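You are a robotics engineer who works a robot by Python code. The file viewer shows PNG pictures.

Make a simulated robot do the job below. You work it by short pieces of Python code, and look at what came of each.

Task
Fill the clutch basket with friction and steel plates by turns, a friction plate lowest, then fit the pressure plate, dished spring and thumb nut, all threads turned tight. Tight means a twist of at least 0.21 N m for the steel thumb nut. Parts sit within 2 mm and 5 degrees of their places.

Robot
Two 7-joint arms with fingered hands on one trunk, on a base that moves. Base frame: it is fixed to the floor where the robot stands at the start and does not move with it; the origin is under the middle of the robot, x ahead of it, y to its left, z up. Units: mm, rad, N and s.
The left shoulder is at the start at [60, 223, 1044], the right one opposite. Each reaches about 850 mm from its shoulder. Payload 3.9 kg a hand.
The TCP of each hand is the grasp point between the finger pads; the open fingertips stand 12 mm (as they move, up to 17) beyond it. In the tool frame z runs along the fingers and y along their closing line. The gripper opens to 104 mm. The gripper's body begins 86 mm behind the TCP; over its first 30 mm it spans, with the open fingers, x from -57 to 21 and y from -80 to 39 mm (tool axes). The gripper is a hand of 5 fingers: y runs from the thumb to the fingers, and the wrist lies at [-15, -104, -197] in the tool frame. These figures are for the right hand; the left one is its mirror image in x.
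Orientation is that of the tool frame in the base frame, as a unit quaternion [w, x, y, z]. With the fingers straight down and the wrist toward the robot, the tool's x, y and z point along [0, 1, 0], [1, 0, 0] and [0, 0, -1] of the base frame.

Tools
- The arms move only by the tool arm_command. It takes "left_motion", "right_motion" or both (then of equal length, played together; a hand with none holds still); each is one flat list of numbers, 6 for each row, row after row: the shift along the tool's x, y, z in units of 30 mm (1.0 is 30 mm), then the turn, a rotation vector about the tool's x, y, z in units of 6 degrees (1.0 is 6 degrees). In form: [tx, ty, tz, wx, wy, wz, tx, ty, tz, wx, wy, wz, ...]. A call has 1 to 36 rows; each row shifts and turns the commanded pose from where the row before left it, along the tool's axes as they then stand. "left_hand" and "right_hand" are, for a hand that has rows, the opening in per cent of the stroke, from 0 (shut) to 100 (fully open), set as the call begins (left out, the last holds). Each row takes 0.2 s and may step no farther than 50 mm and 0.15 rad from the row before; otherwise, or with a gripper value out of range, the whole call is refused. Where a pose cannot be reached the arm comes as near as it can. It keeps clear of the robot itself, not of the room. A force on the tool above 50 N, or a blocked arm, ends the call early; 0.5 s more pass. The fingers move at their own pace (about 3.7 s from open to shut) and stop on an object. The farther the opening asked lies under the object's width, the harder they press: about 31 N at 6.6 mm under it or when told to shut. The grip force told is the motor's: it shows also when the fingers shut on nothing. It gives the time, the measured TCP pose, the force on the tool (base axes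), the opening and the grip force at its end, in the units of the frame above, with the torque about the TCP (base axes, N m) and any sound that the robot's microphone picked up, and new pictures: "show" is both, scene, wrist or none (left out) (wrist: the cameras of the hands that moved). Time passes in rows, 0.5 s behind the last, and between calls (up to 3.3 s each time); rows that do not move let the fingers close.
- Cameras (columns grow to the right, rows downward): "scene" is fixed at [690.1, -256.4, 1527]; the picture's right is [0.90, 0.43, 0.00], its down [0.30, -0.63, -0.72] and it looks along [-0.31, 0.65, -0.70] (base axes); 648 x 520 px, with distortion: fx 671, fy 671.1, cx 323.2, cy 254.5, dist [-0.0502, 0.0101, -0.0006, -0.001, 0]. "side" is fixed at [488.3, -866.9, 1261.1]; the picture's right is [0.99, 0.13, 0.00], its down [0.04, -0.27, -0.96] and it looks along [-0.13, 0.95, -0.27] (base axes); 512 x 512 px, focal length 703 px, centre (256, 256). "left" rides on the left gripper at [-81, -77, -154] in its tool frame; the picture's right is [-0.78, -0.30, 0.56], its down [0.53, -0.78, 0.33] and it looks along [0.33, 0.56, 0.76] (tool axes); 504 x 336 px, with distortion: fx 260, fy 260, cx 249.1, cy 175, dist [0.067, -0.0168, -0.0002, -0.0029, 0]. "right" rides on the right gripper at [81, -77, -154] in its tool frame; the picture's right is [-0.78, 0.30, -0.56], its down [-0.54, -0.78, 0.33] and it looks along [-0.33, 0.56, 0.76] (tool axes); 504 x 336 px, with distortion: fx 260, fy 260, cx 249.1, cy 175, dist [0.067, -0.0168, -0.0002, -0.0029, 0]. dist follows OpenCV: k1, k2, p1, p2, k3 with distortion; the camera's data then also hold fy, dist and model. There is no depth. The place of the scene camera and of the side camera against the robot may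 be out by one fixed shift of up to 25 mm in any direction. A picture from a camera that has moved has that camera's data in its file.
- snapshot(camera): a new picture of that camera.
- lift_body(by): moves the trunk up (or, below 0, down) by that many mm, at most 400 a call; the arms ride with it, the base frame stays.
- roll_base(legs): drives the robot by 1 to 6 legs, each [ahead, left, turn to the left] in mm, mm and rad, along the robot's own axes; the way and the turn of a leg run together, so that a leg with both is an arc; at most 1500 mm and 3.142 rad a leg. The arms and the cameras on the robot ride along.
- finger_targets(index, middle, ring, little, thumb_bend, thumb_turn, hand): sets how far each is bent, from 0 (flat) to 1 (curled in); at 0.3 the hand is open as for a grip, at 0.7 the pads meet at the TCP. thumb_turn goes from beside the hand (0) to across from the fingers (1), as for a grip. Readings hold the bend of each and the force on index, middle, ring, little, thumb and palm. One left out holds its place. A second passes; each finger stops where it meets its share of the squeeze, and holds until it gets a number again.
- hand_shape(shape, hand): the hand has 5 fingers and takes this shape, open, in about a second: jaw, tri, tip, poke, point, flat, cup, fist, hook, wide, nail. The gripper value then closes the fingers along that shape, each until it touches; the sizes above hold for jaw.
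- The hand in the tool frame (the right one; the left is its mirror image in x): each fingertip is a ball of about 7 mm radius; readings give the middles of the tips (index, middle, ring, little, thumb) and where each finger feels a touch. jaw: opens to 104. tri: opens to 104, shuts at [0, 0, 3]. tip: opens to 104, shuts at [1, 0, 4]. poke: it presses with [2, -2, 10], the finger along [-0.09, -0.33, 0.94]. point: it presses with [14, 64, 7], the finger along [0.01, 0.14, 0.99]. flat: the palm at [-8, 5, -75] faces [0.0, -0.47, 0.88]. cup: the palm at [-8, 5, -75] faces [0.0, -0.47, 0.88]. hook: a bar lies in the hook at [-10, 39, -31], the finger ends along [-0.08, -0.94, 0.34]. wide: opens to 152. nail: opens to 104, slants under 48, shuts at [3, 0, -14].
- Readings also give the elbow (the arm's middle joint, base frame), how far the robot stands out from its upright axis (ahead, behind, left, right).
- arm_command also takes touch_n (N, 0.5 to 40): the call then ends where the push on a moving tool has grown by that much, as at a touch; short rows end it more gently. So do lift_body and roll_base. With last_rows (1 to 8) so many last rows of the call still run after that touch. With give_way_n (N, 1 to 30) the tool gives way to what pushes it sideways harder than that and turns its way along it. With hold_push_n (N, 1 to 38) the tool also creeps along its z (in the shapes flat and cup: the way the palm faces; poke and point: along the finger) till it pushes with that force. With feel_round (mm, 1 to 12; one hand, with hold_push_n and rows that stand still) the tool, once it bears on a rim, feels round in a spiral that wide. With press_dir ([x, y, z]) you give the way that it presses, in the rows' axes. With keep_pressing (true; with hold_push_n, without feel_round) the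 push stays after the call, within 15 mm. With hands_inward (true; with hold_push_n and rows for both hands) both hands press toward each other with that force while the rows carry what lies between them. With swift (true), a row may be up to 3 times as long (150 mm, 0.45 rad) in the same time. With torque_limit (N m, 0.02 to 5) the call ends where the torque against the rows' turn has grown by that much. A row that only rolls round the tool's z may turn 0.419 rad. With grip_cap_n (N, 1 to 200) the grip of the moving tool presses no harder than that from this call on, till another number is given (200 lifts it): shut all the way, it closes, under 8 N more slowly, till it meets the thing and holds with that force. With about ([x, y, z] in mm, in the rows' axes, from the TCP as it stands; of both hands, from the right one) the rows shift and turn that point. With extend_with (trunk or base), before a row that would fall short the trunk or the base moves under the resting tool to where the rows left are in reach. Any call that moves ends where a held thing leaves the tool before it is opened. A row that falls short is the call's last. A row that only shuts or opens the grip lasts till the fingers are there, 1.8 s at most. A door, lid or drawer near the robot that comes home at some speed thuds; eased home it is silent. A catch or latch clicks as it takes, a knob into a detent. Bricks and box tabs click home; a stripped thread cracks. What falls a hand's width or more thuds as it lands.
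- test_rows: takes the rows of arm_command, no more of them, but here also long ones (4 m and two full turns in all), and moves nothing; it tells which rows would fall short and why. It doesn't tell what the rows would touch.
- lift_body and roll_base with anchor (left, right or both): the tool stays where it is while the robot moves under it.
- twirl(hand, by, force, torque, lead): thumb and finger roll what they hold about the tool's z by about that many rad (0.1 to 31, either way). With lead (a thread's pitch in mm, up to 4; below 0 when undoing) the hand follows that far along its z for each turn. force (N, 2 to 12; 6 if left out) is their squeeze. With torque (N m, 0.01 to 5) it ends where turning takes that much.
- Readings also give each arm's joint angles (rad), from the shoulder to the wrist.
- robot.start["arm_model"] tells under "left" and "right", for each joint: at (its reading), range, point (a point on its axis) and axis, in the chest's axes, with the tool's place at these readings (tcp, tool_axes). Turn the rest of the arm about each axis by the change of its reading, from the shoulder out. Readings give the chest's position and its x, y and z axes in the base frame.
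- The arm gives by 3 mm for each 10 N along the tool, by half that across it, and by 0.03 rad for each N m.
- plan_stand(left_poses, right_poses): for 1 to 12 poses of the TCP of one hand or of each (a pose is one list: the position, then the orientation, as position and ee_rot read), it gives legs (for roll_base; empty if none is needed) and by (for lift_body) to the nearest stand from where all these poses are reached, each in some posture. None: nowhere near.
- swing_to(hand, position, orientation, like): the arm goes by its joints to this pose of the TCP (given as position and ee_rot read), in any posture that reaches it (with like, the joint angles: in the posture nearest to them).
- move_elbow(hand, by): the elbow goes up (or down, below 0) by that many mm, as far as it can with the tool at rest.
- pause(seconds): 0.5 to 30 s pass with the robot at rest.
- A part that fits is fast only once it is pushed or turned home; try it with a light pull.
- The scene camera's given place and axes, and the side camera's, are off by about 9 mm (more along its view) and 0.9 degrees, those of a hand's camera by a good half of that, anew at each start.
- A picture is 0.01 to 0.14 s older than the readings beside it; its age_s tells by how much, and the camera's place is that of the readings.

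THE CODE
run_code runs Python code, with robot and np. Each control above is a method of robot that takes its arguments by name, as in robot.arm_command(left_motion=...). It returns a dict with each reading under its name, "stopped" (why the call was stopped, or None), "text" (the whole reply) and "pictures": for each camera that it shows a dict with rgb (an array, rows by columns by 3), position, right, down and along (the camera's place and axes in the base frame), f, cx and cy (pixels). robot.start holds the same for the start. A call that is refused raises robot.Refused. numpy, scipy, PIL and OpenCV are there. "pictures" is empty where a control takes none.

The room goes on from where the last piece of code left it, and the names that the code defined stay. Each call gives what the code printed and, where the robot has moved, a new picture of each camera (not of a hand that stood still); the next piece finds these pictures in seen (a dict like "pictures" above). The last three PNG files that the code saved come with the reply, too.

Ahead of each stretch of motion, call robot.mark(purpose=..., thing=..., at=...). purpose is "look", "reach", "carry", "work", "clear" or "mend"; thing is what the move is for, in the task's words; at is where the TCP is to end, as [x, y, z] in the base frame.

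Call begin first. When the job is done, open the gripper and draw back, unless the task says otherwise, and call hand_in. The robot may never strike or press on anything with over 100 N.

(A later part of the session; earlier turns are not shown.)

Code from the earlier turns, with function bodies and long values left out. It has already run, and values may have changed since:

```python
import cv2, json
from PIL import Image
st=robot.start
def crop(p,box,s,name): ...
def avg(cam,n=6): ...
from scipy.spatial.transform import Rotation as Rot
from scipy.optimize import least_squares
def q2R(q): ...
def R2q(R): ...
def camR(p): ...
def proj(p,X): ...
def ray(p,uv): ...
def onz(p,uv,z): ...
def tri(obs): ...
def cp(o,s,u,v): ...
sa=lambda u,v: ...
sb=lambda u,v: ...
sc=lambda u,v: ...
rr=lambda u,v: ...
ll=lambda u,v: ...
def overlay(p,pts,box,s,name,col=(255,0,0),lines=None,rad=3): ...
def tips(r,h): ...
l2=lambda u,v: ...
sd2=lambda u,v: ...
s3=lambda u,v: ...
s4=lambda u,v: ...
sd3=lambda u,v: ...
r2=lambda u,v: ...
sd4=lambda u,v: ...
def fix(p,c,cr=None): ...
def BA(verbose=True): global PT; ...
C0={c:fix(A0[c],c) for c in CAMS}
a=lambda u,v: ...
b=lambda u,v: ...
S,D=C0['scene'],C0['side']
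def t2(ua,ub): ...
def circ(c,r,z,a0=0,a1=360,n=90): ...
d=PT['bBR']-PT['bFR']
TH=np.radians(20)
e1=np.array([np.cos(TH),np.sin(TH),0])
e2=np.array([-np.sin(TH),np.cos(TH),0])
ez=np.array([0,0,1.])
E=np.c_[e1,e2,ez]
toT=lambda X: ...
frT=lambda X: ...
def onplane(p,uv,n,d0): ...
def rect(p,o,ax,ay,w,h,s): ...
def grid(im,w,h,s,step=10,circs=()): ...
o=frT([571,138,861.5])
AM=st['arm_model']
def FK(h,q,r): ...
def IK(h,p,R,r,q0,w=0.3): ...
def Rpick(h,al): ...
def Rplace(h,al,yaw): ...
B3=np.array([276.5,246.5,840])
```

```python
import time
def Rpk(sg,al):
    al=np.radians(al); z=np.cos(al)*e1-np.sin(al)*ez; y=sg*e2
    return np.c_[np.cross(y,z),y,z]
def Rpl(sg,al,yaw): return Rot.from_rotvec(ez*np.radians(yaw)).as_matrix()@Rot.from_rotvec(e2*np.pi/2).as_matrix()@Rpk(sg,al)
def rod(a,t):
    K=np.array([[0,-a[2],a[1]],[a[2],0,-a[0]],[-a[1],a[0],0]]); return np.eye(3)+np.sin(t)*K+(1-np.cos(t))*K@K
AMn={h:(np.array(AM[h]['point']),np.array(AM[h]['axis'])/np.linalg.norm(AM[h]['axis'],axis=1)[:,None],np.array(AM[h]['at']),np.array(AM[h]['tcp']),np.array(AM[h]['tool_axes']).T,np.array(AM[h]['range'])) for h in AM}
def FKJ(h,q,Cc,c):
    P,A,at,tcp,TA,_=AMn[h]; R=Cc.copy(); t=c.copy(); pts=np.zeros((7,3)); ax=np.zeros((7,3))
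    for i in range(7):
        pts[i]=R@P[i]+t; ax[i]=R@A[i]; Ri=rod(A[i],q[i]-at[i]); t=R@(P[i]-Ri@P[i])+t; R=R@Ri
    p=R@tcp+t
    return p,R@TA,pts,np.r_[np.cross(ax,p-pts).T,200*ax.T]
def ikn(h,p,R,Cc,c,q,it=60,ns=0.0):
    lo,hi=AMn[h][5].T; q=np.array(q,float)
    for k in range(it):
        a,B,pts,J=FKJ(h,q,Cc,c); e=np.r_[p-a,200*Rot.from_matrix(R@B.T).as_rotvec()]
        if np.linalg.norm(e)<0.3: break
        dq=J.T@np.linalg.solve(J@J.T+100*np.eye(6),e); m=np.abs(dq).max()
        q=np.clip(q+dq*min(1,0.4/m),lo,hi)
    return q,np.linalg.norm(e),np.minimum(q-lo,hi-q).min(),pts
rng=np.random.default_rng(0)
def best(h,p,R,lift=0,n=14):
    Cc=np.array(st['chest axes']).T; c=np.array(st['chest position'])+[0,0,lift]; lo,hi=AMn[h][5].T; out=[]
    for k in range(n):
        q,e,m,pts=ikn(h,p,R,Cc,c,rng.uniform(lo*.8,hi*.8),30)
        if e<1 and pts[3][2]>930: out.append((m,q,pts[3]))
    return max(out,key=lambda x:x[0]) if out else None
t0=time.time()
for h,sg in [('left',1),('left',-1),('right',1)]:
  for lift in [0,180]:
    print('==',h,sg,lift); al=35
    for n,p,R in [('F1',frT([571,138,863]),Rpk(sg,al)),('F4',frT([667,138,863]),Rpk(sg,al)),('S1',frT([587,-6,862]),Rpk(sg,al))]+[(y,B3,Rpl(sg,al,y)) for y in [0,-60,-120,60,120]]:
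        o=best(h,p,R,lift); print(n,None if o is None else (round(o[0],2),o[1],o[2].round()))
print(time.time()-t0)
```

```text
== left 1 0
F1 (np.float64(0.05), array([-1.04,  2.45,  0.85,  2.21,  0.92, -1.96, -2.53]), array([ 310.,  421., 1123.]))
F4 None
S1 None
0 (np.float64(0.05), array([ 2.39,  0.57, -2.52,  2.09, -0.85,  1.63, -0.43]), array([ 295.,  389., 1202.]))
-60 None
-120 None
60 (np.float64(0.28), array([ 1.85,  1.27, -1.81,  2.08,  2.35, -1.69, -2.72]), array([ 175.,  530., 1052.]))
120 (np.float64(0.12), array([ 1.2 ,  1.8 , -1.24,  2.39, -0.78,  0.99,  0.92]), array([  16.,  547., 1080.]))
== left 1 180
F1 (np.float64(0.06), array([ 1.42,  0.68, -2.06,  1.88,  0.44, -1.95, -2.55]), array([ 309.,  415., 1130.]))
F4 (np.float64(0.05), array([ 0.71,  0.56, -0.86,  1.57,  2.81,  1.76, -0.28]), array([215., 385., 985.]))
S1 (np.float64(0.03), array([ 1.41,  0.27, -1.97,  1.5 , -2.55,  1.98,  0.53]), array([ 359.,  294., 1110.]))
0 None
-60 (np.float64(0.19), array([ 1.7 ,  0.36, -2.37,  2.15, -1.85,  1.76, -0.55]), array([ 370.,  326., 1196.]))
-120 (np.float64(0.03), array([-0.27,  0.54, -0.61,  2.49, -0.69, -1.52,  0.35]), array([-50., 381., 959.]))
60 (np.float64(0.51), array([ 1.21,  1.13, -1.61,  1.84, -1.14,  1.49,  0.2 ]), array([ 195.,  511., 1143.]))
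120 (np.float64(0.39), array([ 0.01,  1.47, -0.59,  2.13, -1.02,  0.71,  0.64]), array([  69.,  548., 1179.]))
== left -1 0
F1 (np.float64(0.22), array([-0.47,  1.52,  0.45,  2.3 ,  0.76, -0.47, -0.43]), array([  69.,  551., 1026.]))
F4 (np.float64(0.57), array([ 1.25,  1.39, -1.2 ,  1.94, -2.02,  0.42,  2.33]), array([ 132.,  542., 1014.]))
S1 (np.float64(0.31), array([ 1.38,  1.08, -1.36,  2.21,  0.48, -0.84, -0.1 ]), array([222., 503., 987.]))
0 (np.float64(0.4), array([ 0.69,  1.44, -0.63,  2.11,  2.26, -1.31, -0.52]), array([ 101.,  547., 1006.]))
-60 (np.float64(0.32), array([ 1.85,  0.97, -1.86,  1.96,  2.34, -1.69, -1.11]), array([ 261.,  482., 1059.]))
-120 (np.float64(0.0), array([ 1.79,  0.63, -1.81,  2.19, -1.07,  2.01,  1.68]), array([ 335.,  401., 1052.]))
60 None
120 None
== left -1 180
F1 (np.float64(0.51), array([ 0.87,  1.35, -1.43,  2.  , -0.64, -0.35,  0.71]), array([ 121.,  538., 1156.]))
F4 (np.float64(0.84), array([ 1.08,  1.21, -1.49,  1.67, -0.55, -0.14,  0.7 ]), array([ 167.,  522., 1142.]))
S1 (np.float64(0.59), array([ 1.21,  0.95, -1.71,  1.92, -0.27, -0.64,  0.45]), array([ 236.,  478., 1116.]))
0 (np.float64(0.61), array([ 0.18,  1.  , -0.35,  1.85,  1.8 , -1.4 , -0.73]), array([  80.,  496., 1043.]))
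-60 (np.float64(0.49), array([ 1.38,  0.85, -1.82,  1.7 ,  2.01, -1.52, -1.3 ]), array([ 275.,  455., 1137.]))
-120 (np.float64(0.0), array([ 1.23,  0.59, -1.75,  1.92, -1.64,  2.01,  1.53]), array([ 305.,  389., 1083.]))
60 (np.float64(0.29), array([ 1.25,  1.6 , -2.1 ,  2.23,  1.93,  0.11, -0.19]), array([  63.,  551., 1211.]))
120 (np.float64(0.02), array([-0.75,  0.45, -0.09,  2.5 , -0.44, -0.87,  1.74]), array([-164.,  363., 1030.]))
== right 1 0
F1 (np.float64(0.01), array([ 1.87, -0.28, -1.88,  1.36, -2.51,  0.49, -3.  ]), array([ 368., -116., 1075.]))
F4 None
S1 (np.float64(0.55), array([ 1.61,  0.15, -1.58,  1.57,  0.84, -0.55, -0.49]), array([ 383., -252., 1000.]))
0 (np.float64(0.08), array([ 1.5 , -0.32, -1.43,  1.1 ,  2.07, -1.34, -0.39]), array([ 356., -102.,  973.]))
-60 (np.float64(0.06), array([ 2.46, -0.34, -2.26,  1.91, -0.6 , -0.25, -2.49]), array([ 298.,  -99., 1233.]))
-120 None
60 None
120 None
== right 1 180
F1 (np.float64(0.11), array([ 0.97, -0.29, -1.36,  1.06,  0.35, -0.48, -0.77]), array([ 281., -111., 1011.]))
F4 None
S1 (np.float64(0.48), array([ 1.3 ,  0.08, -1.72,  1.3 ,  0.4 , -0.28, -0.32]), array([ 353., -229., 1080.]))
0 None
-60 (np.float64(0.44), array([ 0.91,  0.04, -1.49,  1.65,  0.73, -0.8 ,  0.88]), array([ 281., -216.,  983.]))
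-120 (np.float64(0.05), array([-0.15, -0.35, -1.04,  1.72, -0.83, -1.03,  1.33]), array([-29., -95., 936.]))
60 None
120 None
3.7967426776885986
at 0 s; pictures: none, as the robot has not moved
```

```python
from scipy.spatial.transform import Slerp
from scipy.ndimage import gaussian_filter1d
H='left'
last=st
def pose(r=None):
    r=r or last; return np.array(r[H+'_position'],float),q2R(r[H+'_ee_rot'])
def path(wps,v=35,w=0.12,blend=25,start=None,ease=True,nmin=2):
    P=[start or pose()]+[(np.array(p,float),R) for p,R in wps]
    L=[max(np.linalg.norm(P[i+1][0]-P[i][0]),v/w*Rot.from_matrix(P[i][1].T@P[i+1][1]).magnitude(),1e-3) for i in range(len(P)-1)]
    s=np.r_[0,np.cumsum(L)]; N=600; u=np.linspace(0,s[-1],N)
    X=np.stack([np.interp(u,s,[p[0][k] for p in P]) for k in range(3)],1)
    Q=Slerp(s,Rot.from_matrix([p[1] for p in P]))(u).as_quat()
    for i in range(1,N):
        if Q[i]@Q[i-1]<0: Q[i]*=-1
    Y=np.c_[X,Q]
    if blend and len(P)>2:
        sg=min(blend/2/(s[-1]/N),N/8); pad=np.r_[2*Y[0]-Y[:0:-1],Y,2*Y[-1]-Y[-2::-1]]
        Y=gaussian_filter1d(pad,sg,axis=0)[N-1:2*N-1]
    n=max(nmin,int(np.ceil(s[-1]/v)))
    while True:
        k=np.arange(n); wt=np.minimum(1,np.minimum(k+1,n-k)/3.) if ease else np.ones(n)
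        if (wt/wt.sum()).max()*s[-1]<=v*1.001: break
        n+=1
    t=np.cumsum(wt)/wt.sum()*s[-1]
    Z=np.stack([np.interp(t,u,Y[:,k]) for k in range(7)],1)
    return [P[0]]+[(z[:3],Rot.from_quat(z[3:]).as_matrix()) for z in Z]
def rows(ps):
    out=[]
    for (p,R),(p2,R2) in zip(ps[:-1],ps[1:]):
        out+=list(R.T@(p2-p)/30)+list(np.degrees(Rot.from_matrix(R.T@R2).as_rotvec())/6)
    return [float(x) for x in out]
def show(r=None):
    r=r or last; p,R=pose(r)
    print('t',r.get('clock'),'stop',r['stopped'],'| p',p,'T',toT(p),'F',r[H+'_wrist_force'],'M',r[H+'_ft_torque'],'w',r[H+'_gripper_width'],'ff',r[H+'_finger forces'])
def go(wps,v=35,w=0.12,blend=25,still=0,nmin=2,ease=True,**kw):
    global last
    rw=rows(path(wps,v,w,blend,nmin=nmin,ease=ease))+[0.]*6*still
    last=robot.arm_command(**{H+'_motion':rw},**kw); show()
    p,R=pose(); print('   rows',len(rw)//6,'err',p-wps[-1][0],np.degrees(Rot.from_matrix(R@wps[-1][1].T).as_rotvec()),'q',np.array(last[H+'_joint angles']),'elbow',last[H+'_elbow'])
    return last
Rp=Rpk(-1,38); g=frT([571,138,863])
r=robot.test_rows(left_motion=rows(path([(g-60*Rp[:,2],Rp),(g,Rp)]))); print(r['text'])
r=robot.plan_stand(left_poses=[list(p)+R2q(R) for p,R in [(g-60*Rp[:,2],Rp),(frT([667,138,863]),Rp),(frT([651,-6,862]),Rp),(B3,Rpl(-1,38,0)),(B3+[0,0,60],Rpk(-1,90)),(np.array([660,336,806]),Rpk(-1,90))]]); print(r['text'])
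# joint pins of left index / thumb in the tool frame
p,R=pose(st)
for n,uv,x in [('thumb IP',l2(485,832),-9),('index DIP',l2(330,217),-13),('index PIP',l2(263,190),-15)]:
    X=onplane(C0['left'],uv,R[:,0],p@R[:,0]+x); print(n,R.T@(X-p))
for n,u1,u2 in [('thumb IP',l2(485,832),s4(905,120)),('index DIP',l2(330,217),s4(1128,196)),('index PIP',l2(263,190),s4(1113,137))]:
    X,e=tri([(C0['left'],u1),(S,u2)]); print(n,R.T@(X-p),np.ravel(e))
```

```text
every row is in reach
left fingertips at the last pose, as now bent (base frame): [[508.0, 268.0, 858.0], [519.0, 271.0, 871.0], [526.0, 273.0, 886.0], [520.0, 274.0, 910.0], [471.0, 379.0, 863.0]]
legs: [[75.0, -75.0, 0.0]]
by: -100.0
thumb IP [ -9.   -54.97 -19.82]
index DIP [-13.    52.14 -11.98]
index PIP [-15.    43.31 -36.72]
thumb IP [ -7.45 -54.29 -17.76] [-0.94 -0.53 -0.36  0.2 ]
index DIP [-12.31  53.39 -10.66] [-0.06 -0.02 -0.03  0.03]
index PIP [-13.78  45.15 -35.63] [-0.89 -0.26 -0.31  0.41]
at 0 s; pictures: scene, side
```

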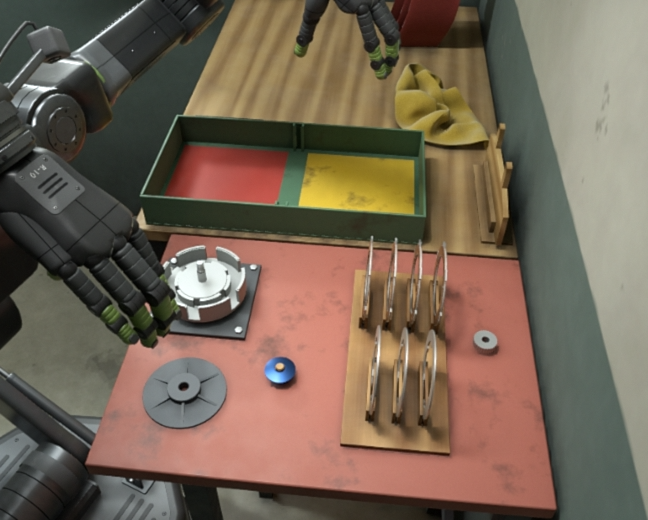

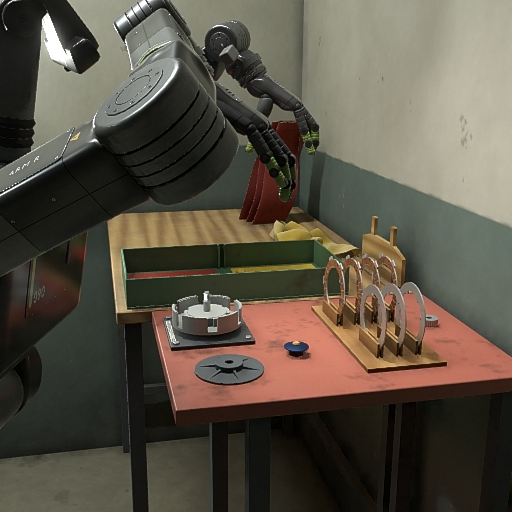

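```python
for n,p,R in [('pre',g-60*Rp[:,2],Rp),('F4',frT([667,138,863]),Rp),('S3',frT([651,-6,862]),Rp),('place',B3,Rpl(-1,38,0)),('top',B3+[0,0,20],Rpk(-1,90)),('nut',np.array([660,336,806]),Rpk(-1,90)),('nut0',np.array([660,336,806]),pose(st)[1]),('top0',B3+[0,0,20],pose(st)[1])]:
    print(n,robot.plan_stand(left_poses=[list(p)+R2q(R)])['text'].replace('\n',' '))
Rq=Rpl(-1,38,0)
ps=path([(g-60*Rp[:,2],Rp),(g,Rp),(g+[0,0,50],Rp),(B3+[0,0,80],Rq),(B3,Rq)],v=45,w=0.2,ease=False)
print(len(ps)); r=robot.test_rows(left_motion=rows(ps)); print(r['text'])
```

```text
pre legs: [] by: 0.0
F4 legs: [] by: 0.0
S3 legs: [] by: 0.0
place legs: [] by: 0.0
top legs: [] by: 0.0
nut legs: [[75.0, 0.0, 0.0]] by: -100.0
nut0 legs: [] by: -100.0
top0 legs: [] by: 200.0
21
every row is in reach
left fingertips at the last pose, as now bent (base frame): [[291.0, 188.0, 842.0], [303.0, 191.0, 831.0], [318.0, 196.0, 823.0], [339.0, 207.0, 829.0], [255.0, 300.0, 839.0]]
at 0 s; pictures: scene, side
```

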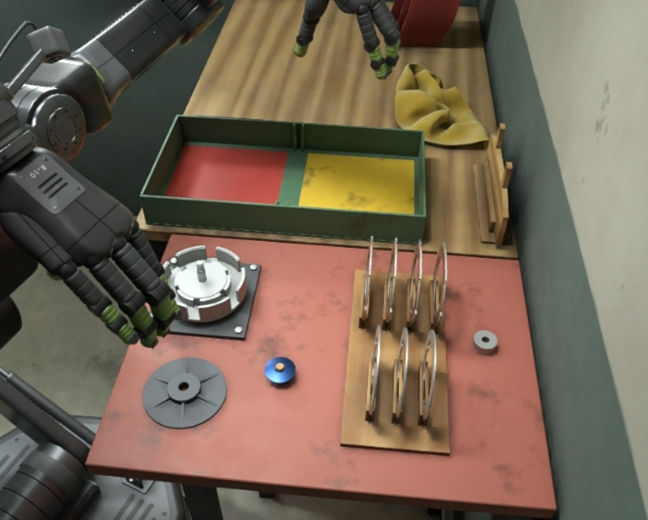

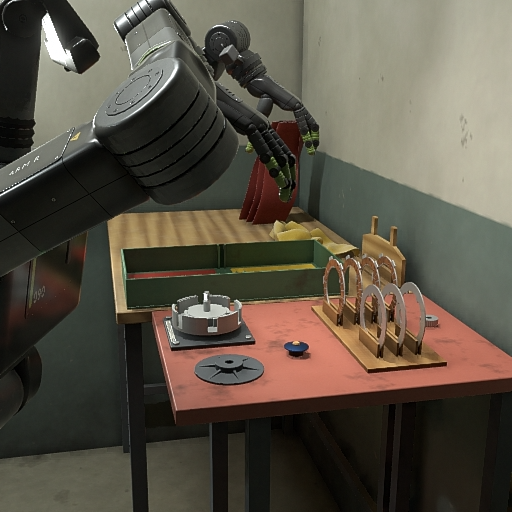

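```python
robot.mark(purpose='reach',thing='friction plate',at=[float(x) for x in g])
last=robot.finger_targets(hand='left',index=0.05,middle=0.16,ring=0.0,little=0.0,thumb_bend=0.16)
print(last['text'])
```

```text
clock: 2.1
left_position: [378.9, 468.6, 1092.7]
left_ee_rot: [-0.001, 0.708, 0.706, -0.001]
left_wrist_force: [-0.1, 0.2, -0.2]
left_mean force: [0.05, 0.06, 0.03]
left_ft_torque: [0.02, -0.01, -0.03]
left_gripper_width: 146.1
left_finger_force: 0.0
left_shape: fingers
left_bend: [0.05, 0.16, 0.0, 0.0, 0.26, 0.99]
left_finger forces: [0.0, 0.0, 0.0, 0.1, 0.0, 0.0]
left_fingertips: [[-10.1, 90.1, -17.4], [10.8, 82.5, -1.8], [33.6, 97.2, -23.9], [53.3, 75.1, -36.1], [1.4, -69.9, -3.4]]
left_joint angles: [0.325, 1.627, 0.689, 1.843, 1.667, -1.742, 0.309]
left_elbow: [70.8, 550.1, 1078.3]
right_position: [369.5, 8.5, 1091.4]
right_ee_rot: [0.0, 0.708, 0.706, -0.001]
right_wrist_force: [0.1, -0.5, -0.1]
right_mean force: [0.07, -0.15, 0.02]
right_ft_torque: [-0.01, 0.02, 0.02]
right_gripper_width: 103.5
right_finger_force: 0.1
right_shape: jaw
right_bend: [0.3, 0.3, 0.3, 0.3, 0.3, 0.97]
right_finger forces: [0.0, 0.0, 0.1, 0.0, 0.1, 0.1]
right_fingertips: [[6.4, 57.7, 3.0], [-10.7, 58.5, 4.5], [-28.0, 59.1, -0.2], [-42.9, 56.6, -18.9], [-0.2, -59.1, 2.2]]
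right_joint angles: [2.197, 0.251, -1.117, 1.976, -1.595, 2.012, -1.466]
right_elbow: [342.6, -288.8, 1191.4]
trunk travel left (down, up): [-169.0, 222.0]
robot x, y, heading: [-1.2, 2.9, -0.001]
stands out: [486.0, 425.0, 617.0, 347.0]
chest position: [23.1, 6.5, 1051.4]
chest axes: [[0.9839, -0.003, -0.1784], [0.002, 1.0, -0.0059], [0.1785, 0.0054, 0.9839]]
at 2 s; pictures: scene, left, side
```

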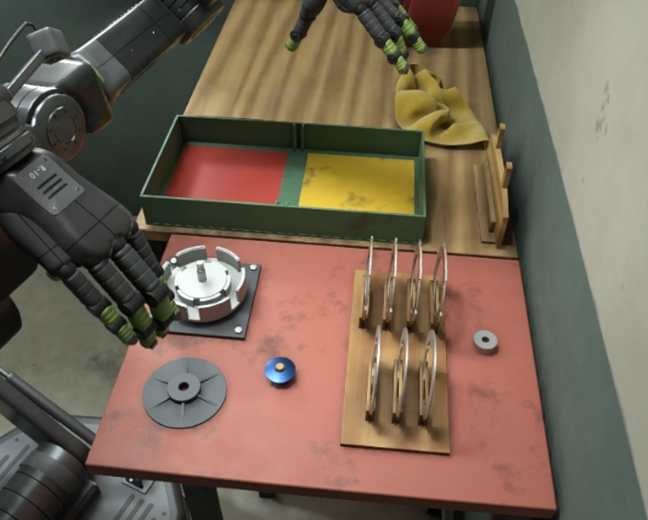

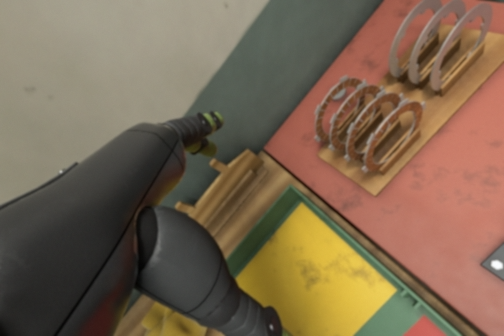

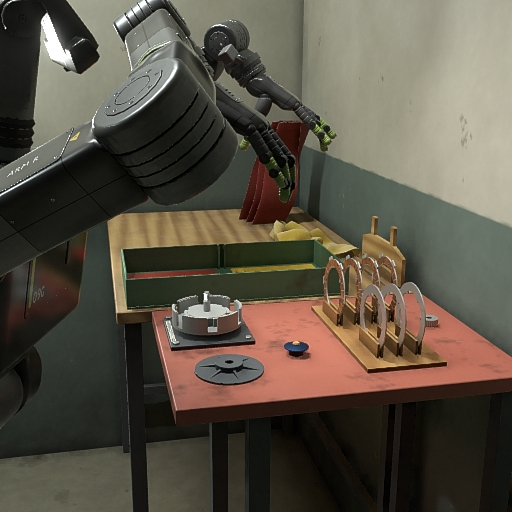

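```python
last=robot.pause(seconds=0.5); show(); print(last['left_bend'],last['left_fingertips'])
def cur(c): return fix(seen[c],c)
T=tips(last,'left')
overlay(cur('scene'),T,(270,0,440,90),8,'a.png')
overlay(cur('side'),T,(220,70,350,170),10,'b.png')
```

```text
t 2.7 stop None | p [ 378.9  468.6 1092.7] T [ 516.32  310.75 1092.7 ] F [-0.3, -0.2, 0.1] M [-0.03, -0.04, -0.02] w 148.0 ff [0.0, 0.0, 0.1, 0.1, 0.0, 0.0]
[0.04, 0.16, 0.0, 0.0, 0.26, 0.99] [[-10.3, 92.6, -19.9], [10.8, 82.5, -1.8], [33.6, 97.2, -23.9], [53.3, 75.1, -36.1], [1.4, -69.9, -3.4]]
at 3 s; pictures: scene, side, a.png, b.png
```

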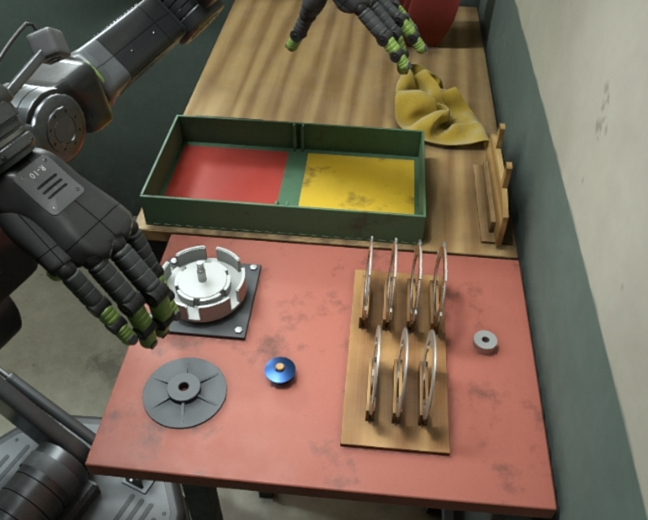

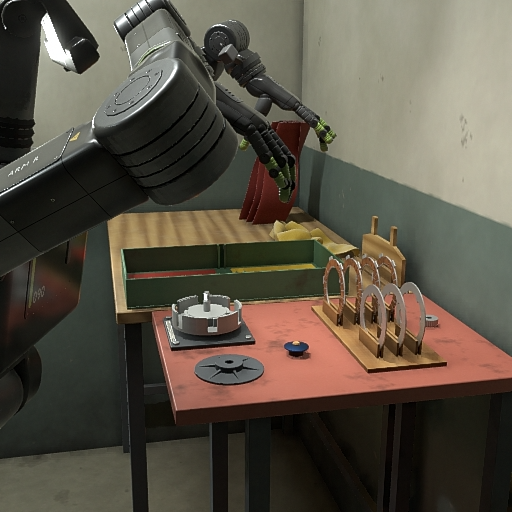

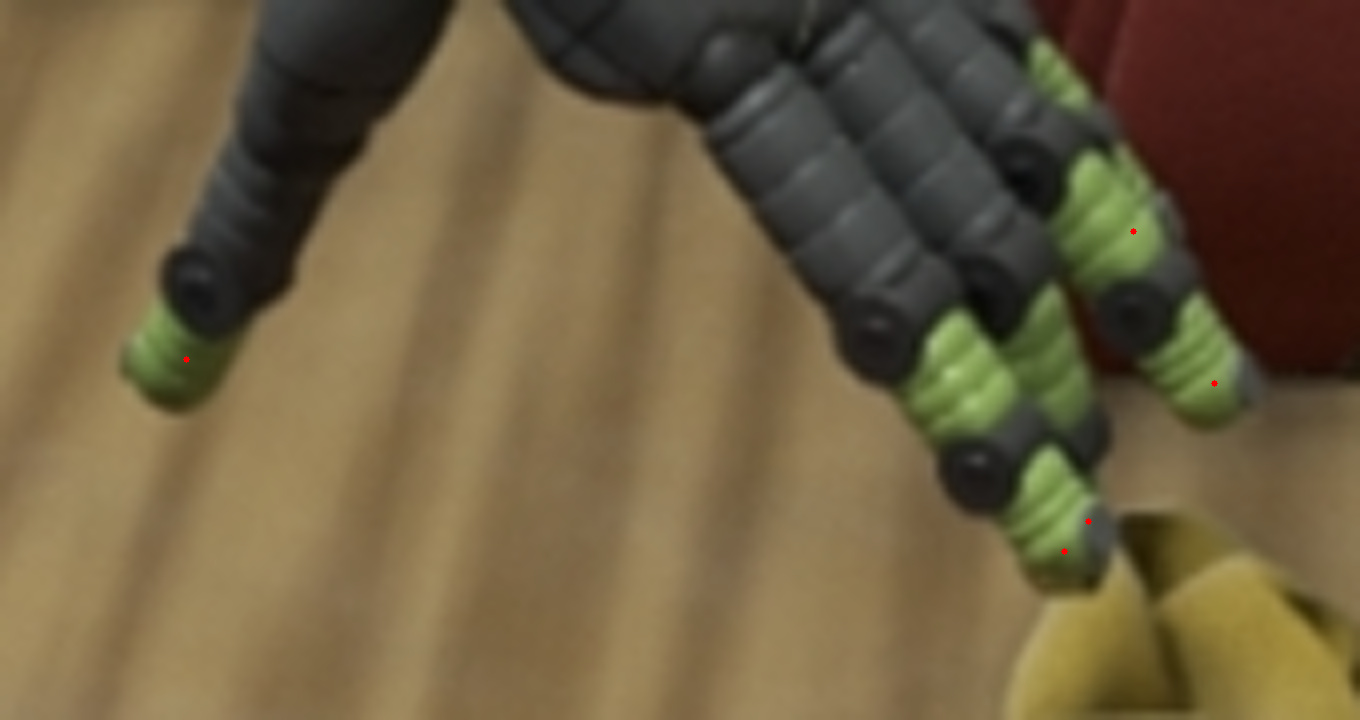

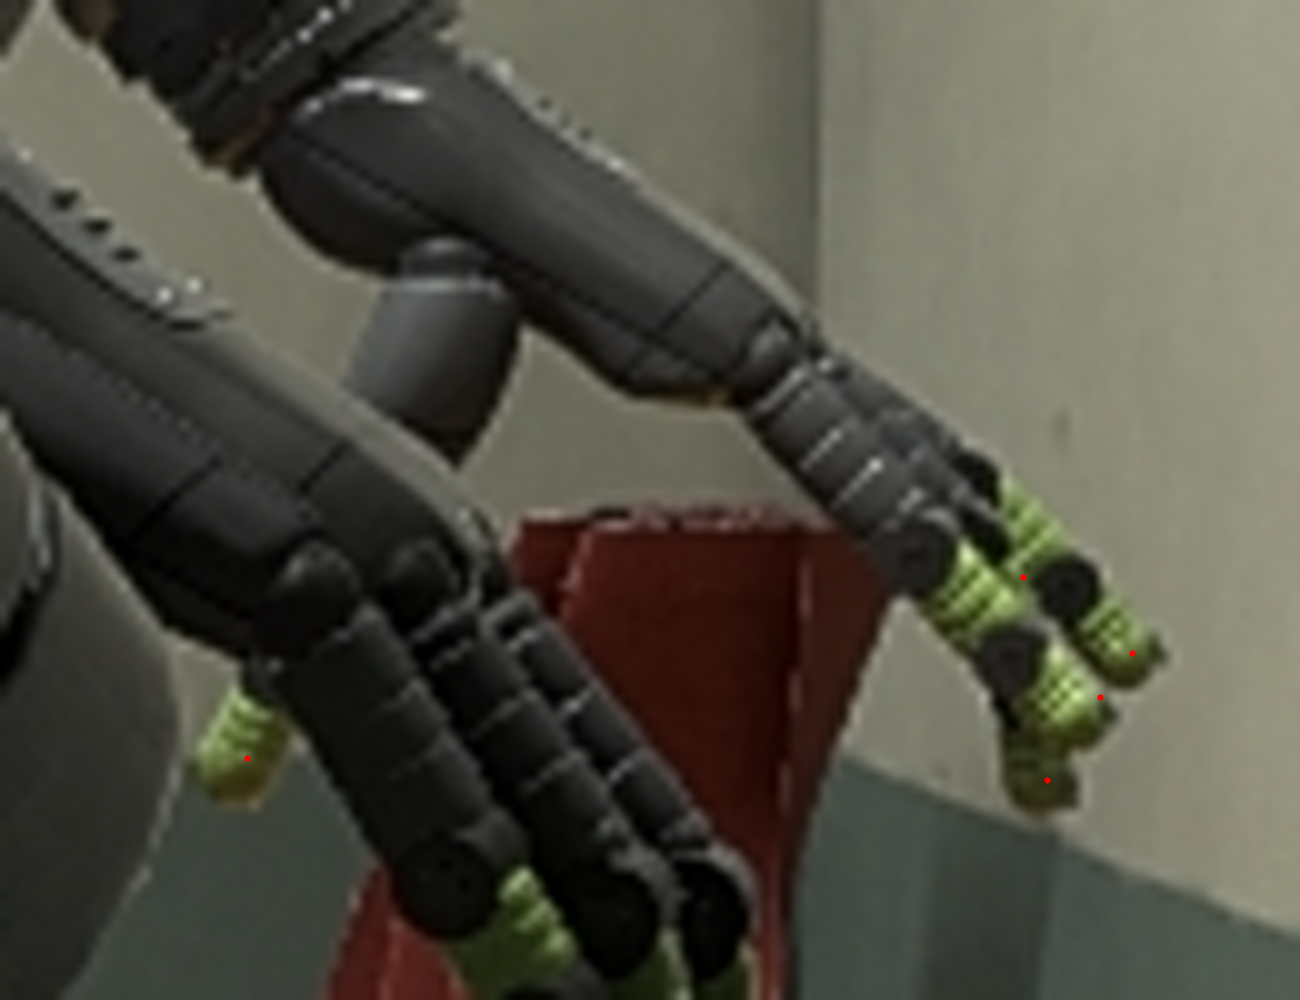

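```python
LOG={}
def keep(name,cams=('scene','side','left'),n=3):
    d={c:avg(c,n)[0] for c in cams}; d['r']=last; LOG[name]=d; return d
keep('spread')
AL=38
def gripframe(tT,tM,depth=0,al=AL):
    # plate frame in the tool frame: x = 'up' in the rack, y = thumb->middle, z = plate normal (away from the palm)
    tT=np.array(tT,float);tM=np.array(tM,float); y=(tM-tT)/np.linalg.norm(tM-tT)
    z=np.array([0,0,1.])-y*y[2]; z/=np.linalg.norm(z); x=np.cross(y,z); a=np.radians(al)
    n=np.cos(a)*z+np.sin(a)*x
    return (tT+tM)/2+n*depth, np.c_[np.cross(y,n),y,n]
RRACK=np.c_[ez,-e2,e1]; RFLAT=np.c_[e1,-e2,-ez]
def toolfor(G,c,Rw):
    R=Rw@G[1].T; return np.array(c,float)-R@G[0],R
GF=gripframe([-0.6,-59.4,1.9],[10.85,74.7,1.3],-1.0)
pg,Rg=toolfor(GF,frT([571,138,863]),RRACK)
robot.mark(purpose='reach',thing='friction plate',at=[float(x) for x in pg])
go([(pg-35*Rg[:,2],Rg)],grip_cap_n=10)
print(last['left_fingertips'],last['chest position'])
```

```text
t 6.5 stop None | p [457.3 322.9 882.5] T [540.16 147.02 882.5 ] F [0.1, -0.3, 0.1] M [0.02, -0.01, 0.03] w 147.7 ff [0.1, 0.0, 0.0, 0.0, 0.0, 0.1]
   rows 15 err [-0.6   0.98  0.46] [-0.13 -0.05 -0.1 ] q [ 0.05  1.06  0.33  2.4   1.12 -1.06 -0.98] elbow [56.8, 511.5, 892.0]
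[[-11.8, 90.8, -19.5], [10.8, 82.5, -1.8], [33.6, 97.2, -23.9], [53.3, 75.1, -36.1], [1.4, -69.9, -3.4]] [23.8, 5.9, 1051.4]
at 6 s; pictures: scene, left, side
```

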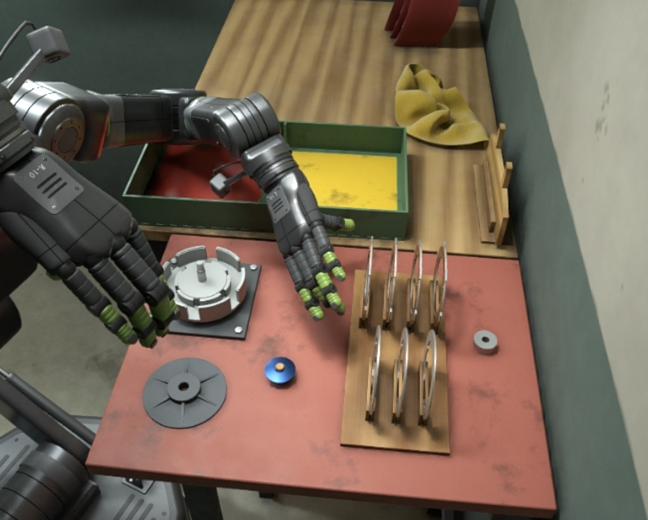

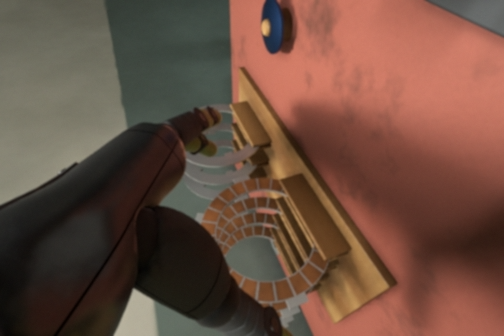

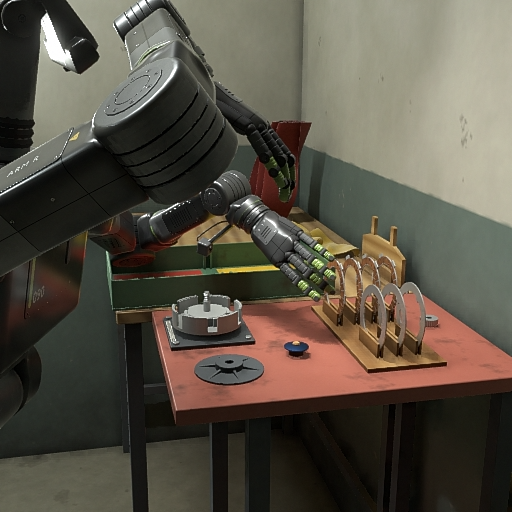

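```python
d=keep('pre1')
crop(d['scene'],(100,70,440,260),4,'a.png')
crop(d['side'],(70,170,360,340),5,'b.png')
crop(d['left'],(130,0,504,336),4,'c.png')
print(last['text'])
```

```text
clock: 6.5
left_position: [457.3, 322.9, 882.5]
left_ee_rot: [-0.095, 0.891, 0.119, 0.428]
left_wrist_force: [0.1, -0.3, 0.1]
left_ft_torque: [0.02, -0.01, 0.03]
left_gripper_width: 147.7
left_finger_force: 0.2
left_shape: fingers
left_bend: [0.04, 0.16, 0.0, 0.0, 0.26, 0.99]
left_finger forces: [0.1, 0.0, 0.0, 0.0, 0.0, 0.1]
left_fingertips: [[-11.8, 90.8, -19.5], [10.8, 82.5, -1.8], [33.6, 97.2, -23.9], [53.3, 75.1, -36.1], [1.4, -69.9, -3.4]]
left_joint angles: [0.047, 1.065, 0.332, 2.395, 1.122, -1.061, -0.976]
left_elbow: [56.8, 511.5, 892.0]
right_position: [369.2, 7.5, 1093.1]
right_ee_rot: [0.0, 0.708, 0.706, -0.001]
right_wrist_force: [-0.4, 0.5, 0.6]
right_ft_torque: [-0.01, 0.02, 0.03]
right_gripper_width: 103.5
right_finger_force: 0.0
right_shape: jaw
right_bend: [0.3, 0.3, 0.3, 0.3, 0.3, 0.97]
right_finger forces: [0.0, 0.1, 0.0, 0.1, 0.1, 0.0]
right_fingertips: [[6.4, 57.7, 3.0], [-10.7, 58.5, 4.5], [-28.0, 59.1, -0.2], [-42.9, 56.6, -18.9], [-0.2, -59.1, 2.2]]
right_joint angles: [2.199, 0.25, -1.117, 1.974, -1.595, 2.012, -1.466]
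right_elbow: [343.3, -285.2, 1190.0]
left joints allow a turn about the tool's z of: [3.491, -0.698]
the left forearm leant on something, up to 8 N
trunk travel left (down, up): [-169.0, 222.0]
robot x, y, heading: [-1.3, 2.9, -0.001]
stands out: [500.0, 425.0, 597.0, 347.0]
chest position: [23.8, 5.9, 1051.4]
chest axes: [[0.9839, -0.0028, -0.1784], [0.0018, 1.0, -0.0054], [0.1785, 0.005, 0.9839]]
at 6 s; pictures: a.png, b.png, c.png
```

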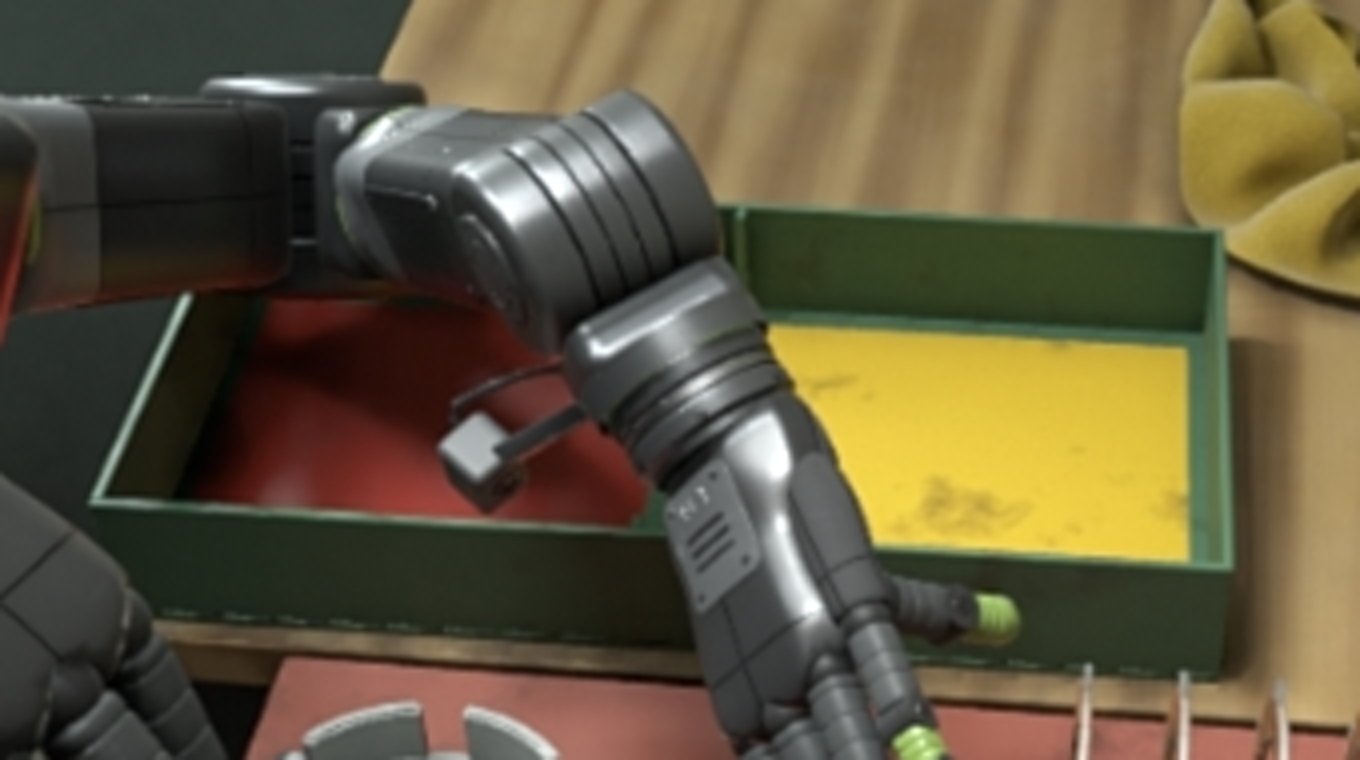

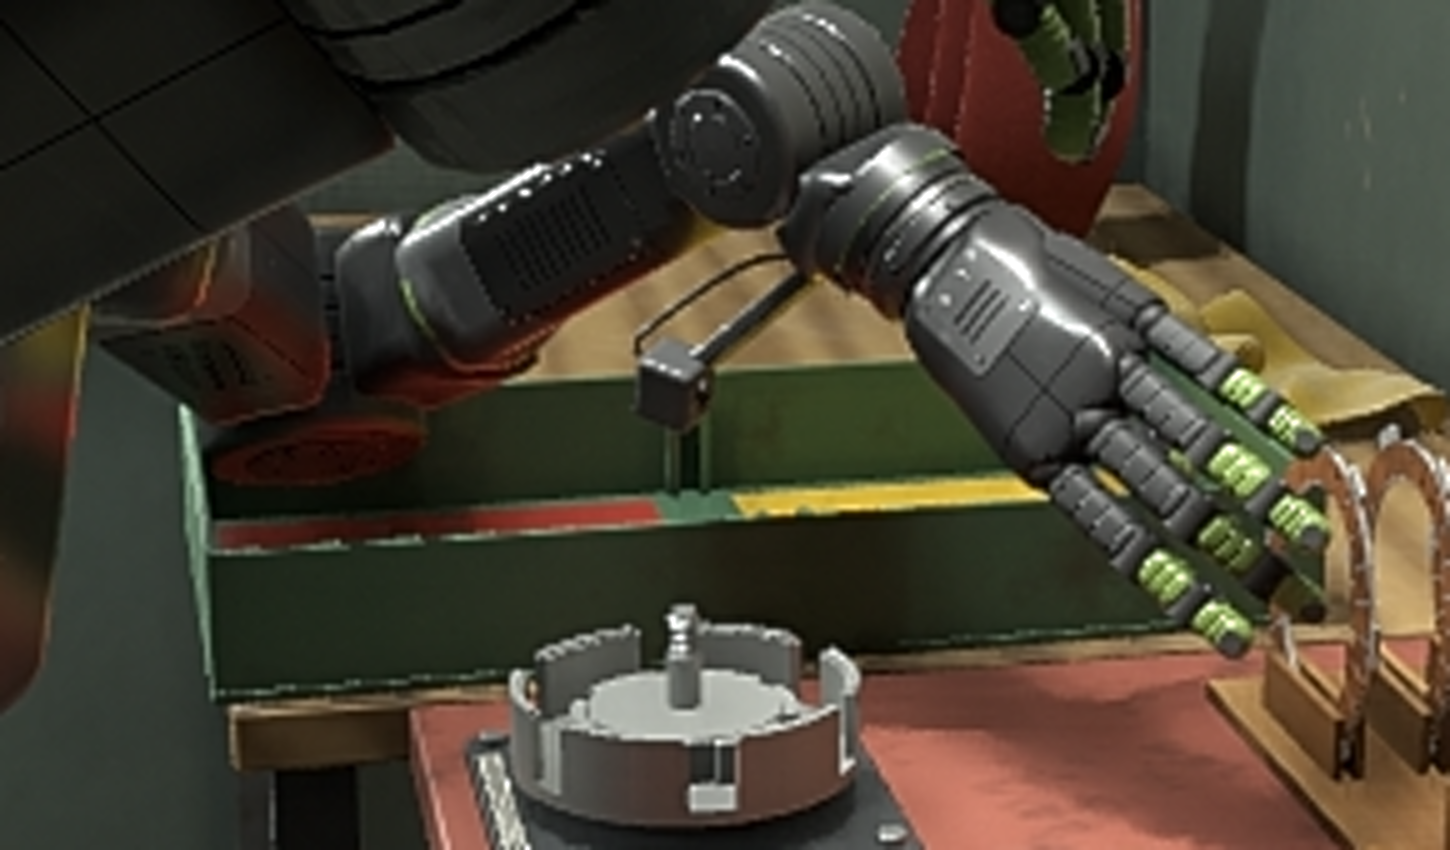

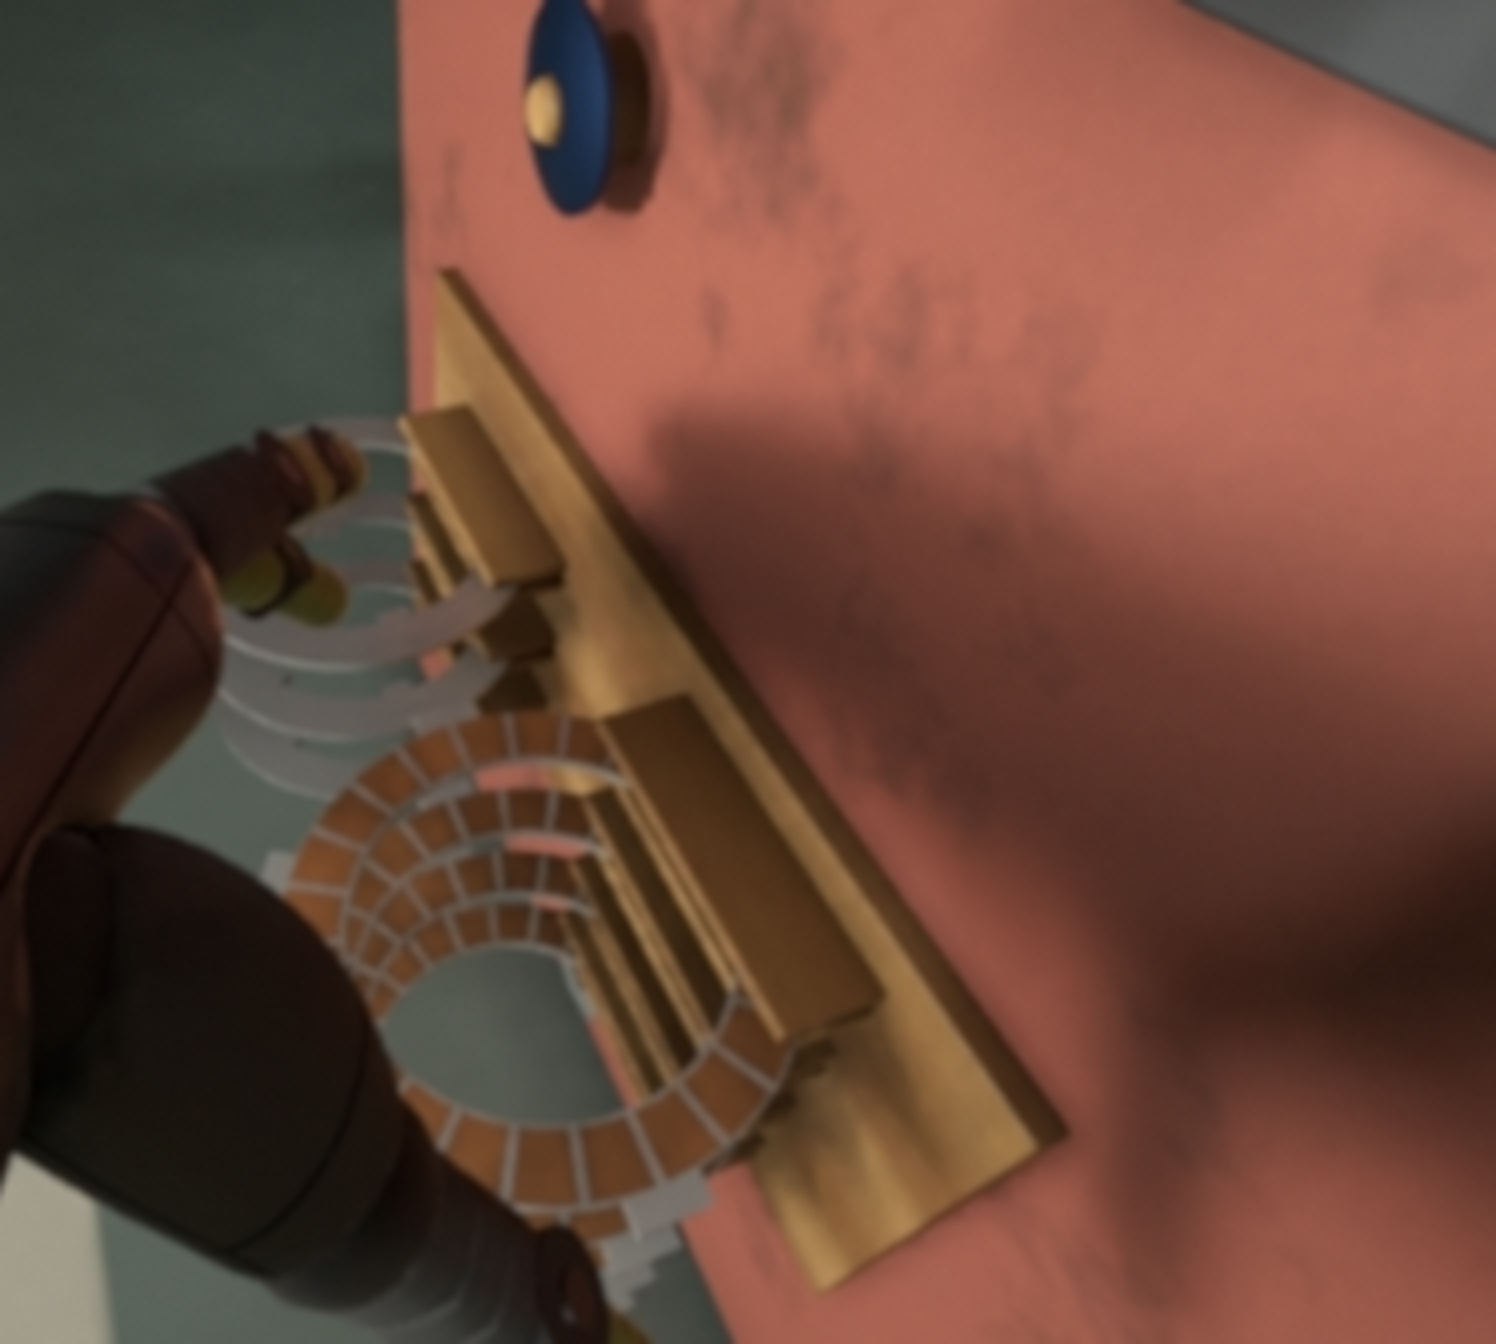

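```python
for n,uv in [('trayFR',cp((100,70),4,1231,570)),('trayFL',cp((100,70),4,91,502)),('trayBR',cp((100,70),4,1223,230))]:
    print(n,toT(onz(S,uv,857.85))-toT(PT[n]))
def simpath(ps,r,q=None):
    Cc=np.array(r['chest axes']).T; c=np.array(r['chest position']); q=np.array(r[H+'_joint angles']) if q is None else q
    off=FKJ(H,q,Cc,c)[0]-ps[0][0]; out=[]
    for p,R in ps[1:]:
        q,e,m,pts=ikn(H,p+off,R,Cc,c,q); out.append((q,e,m,pts[3]))
    return out
o=simpath(path([(pg-35*Rg[:,2],Rg)],start=pose(st)),st); print(o[-1])
robot.mark(purpose='mend',thing='left elbow, out of the green tray',at=[float(x) for x in pose()[0]])
last=robot.move_elbow(hand='left',by=110); print(last['text'])
```

```text
trayFR [-26.2    5.32   0.03]
trayFL [-27.95  -2.36  -0.02]
trayBR [-31.42   7.29  -0.03]
(array([ 0.05,  1.1 ,  0.32,  2.4 ,  1.12, -1.04, -0.94]), np.float64(0.1368813307478326), np.float64(0.11423627096983546), array([ 60.24, 517.79, 899.76]))
clock: 7.8
left_position: [457.6, 322.8, 882.9]
left_ee_rot: [-0.095, 0.891, 0.12, 0.427]
left_wrist_force: [0.8, 0.6, -0.2]
left_ft_torque: [0.0, 0.02, 0.0]
left_gripper_width: 147.7
left_finger_force: 0.1
left_shape: fingers
left_bend: [0.04, 0.16, 0.0, 0.0, 0.26, 0.99]
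left_finger forces: [0.1, 0.1, 0.0, 0.0, 0.1, 0.0]
left_fingertips: [[-11.8, 90.8, -19.5], [10.8, 82.5, -1.8], [33.6, 97.2, -23.9], [53.3, 75.1, -36.1], [1.4, -69.9, -3.4]]
left_joint angles: [-0.433, 1.393, 0.607, 2.393, 1.094, -0.714, -0.756]
left_elbow: [46.3, 548.3, 998.9]
right_position: [369.3, 7.5, 1093.0]
right_ee_rot: [0.0, 0.708, 0.706, -0.001]
right_wrist_force: [0.2, 0.3, -0.5]
right_ft_torque: [0.0, 0.03, 0.01]
right_gripper_width: 103.5
right_finger_force: 0.1
right_shape: jaw
right_bend: [0.3, 0.3, 0.3, 0.3, 0.3, 0.97]
right_finger forces: [0.1, 0.1, 0.1, 0.0, 0.1, 0.0]
right_fingertips: [[6.4, 57.7, 3.0], [-10.7, 58.5, 4.5], [-28.0, 59.1, -0.2], [-42.9, 56.6, -18.9], [-0.2, -59.1, 2.2]]
right_joint angles: [2.196, 0.251, -1.119, 1.974, -1.597, 2.011, -1.466]
right_elbow: [345.0, -286.2, 1195.4]
trunk travel left (down, up): [-169.0, 222.0]
robot x, y, heading: [-1.1, 2.9, -0.001]
stands out: [500.0, 425.0, 626.0, 348.0]
chest position: [22.6, 6.2, 1053.2]
chest axes: [[0.9842, -0.003, -0.1769], [0.002, 1.0, -0.0054], [0.1769, 0.005, 0.9842]]
at 8 s; pictures: scene, side
```

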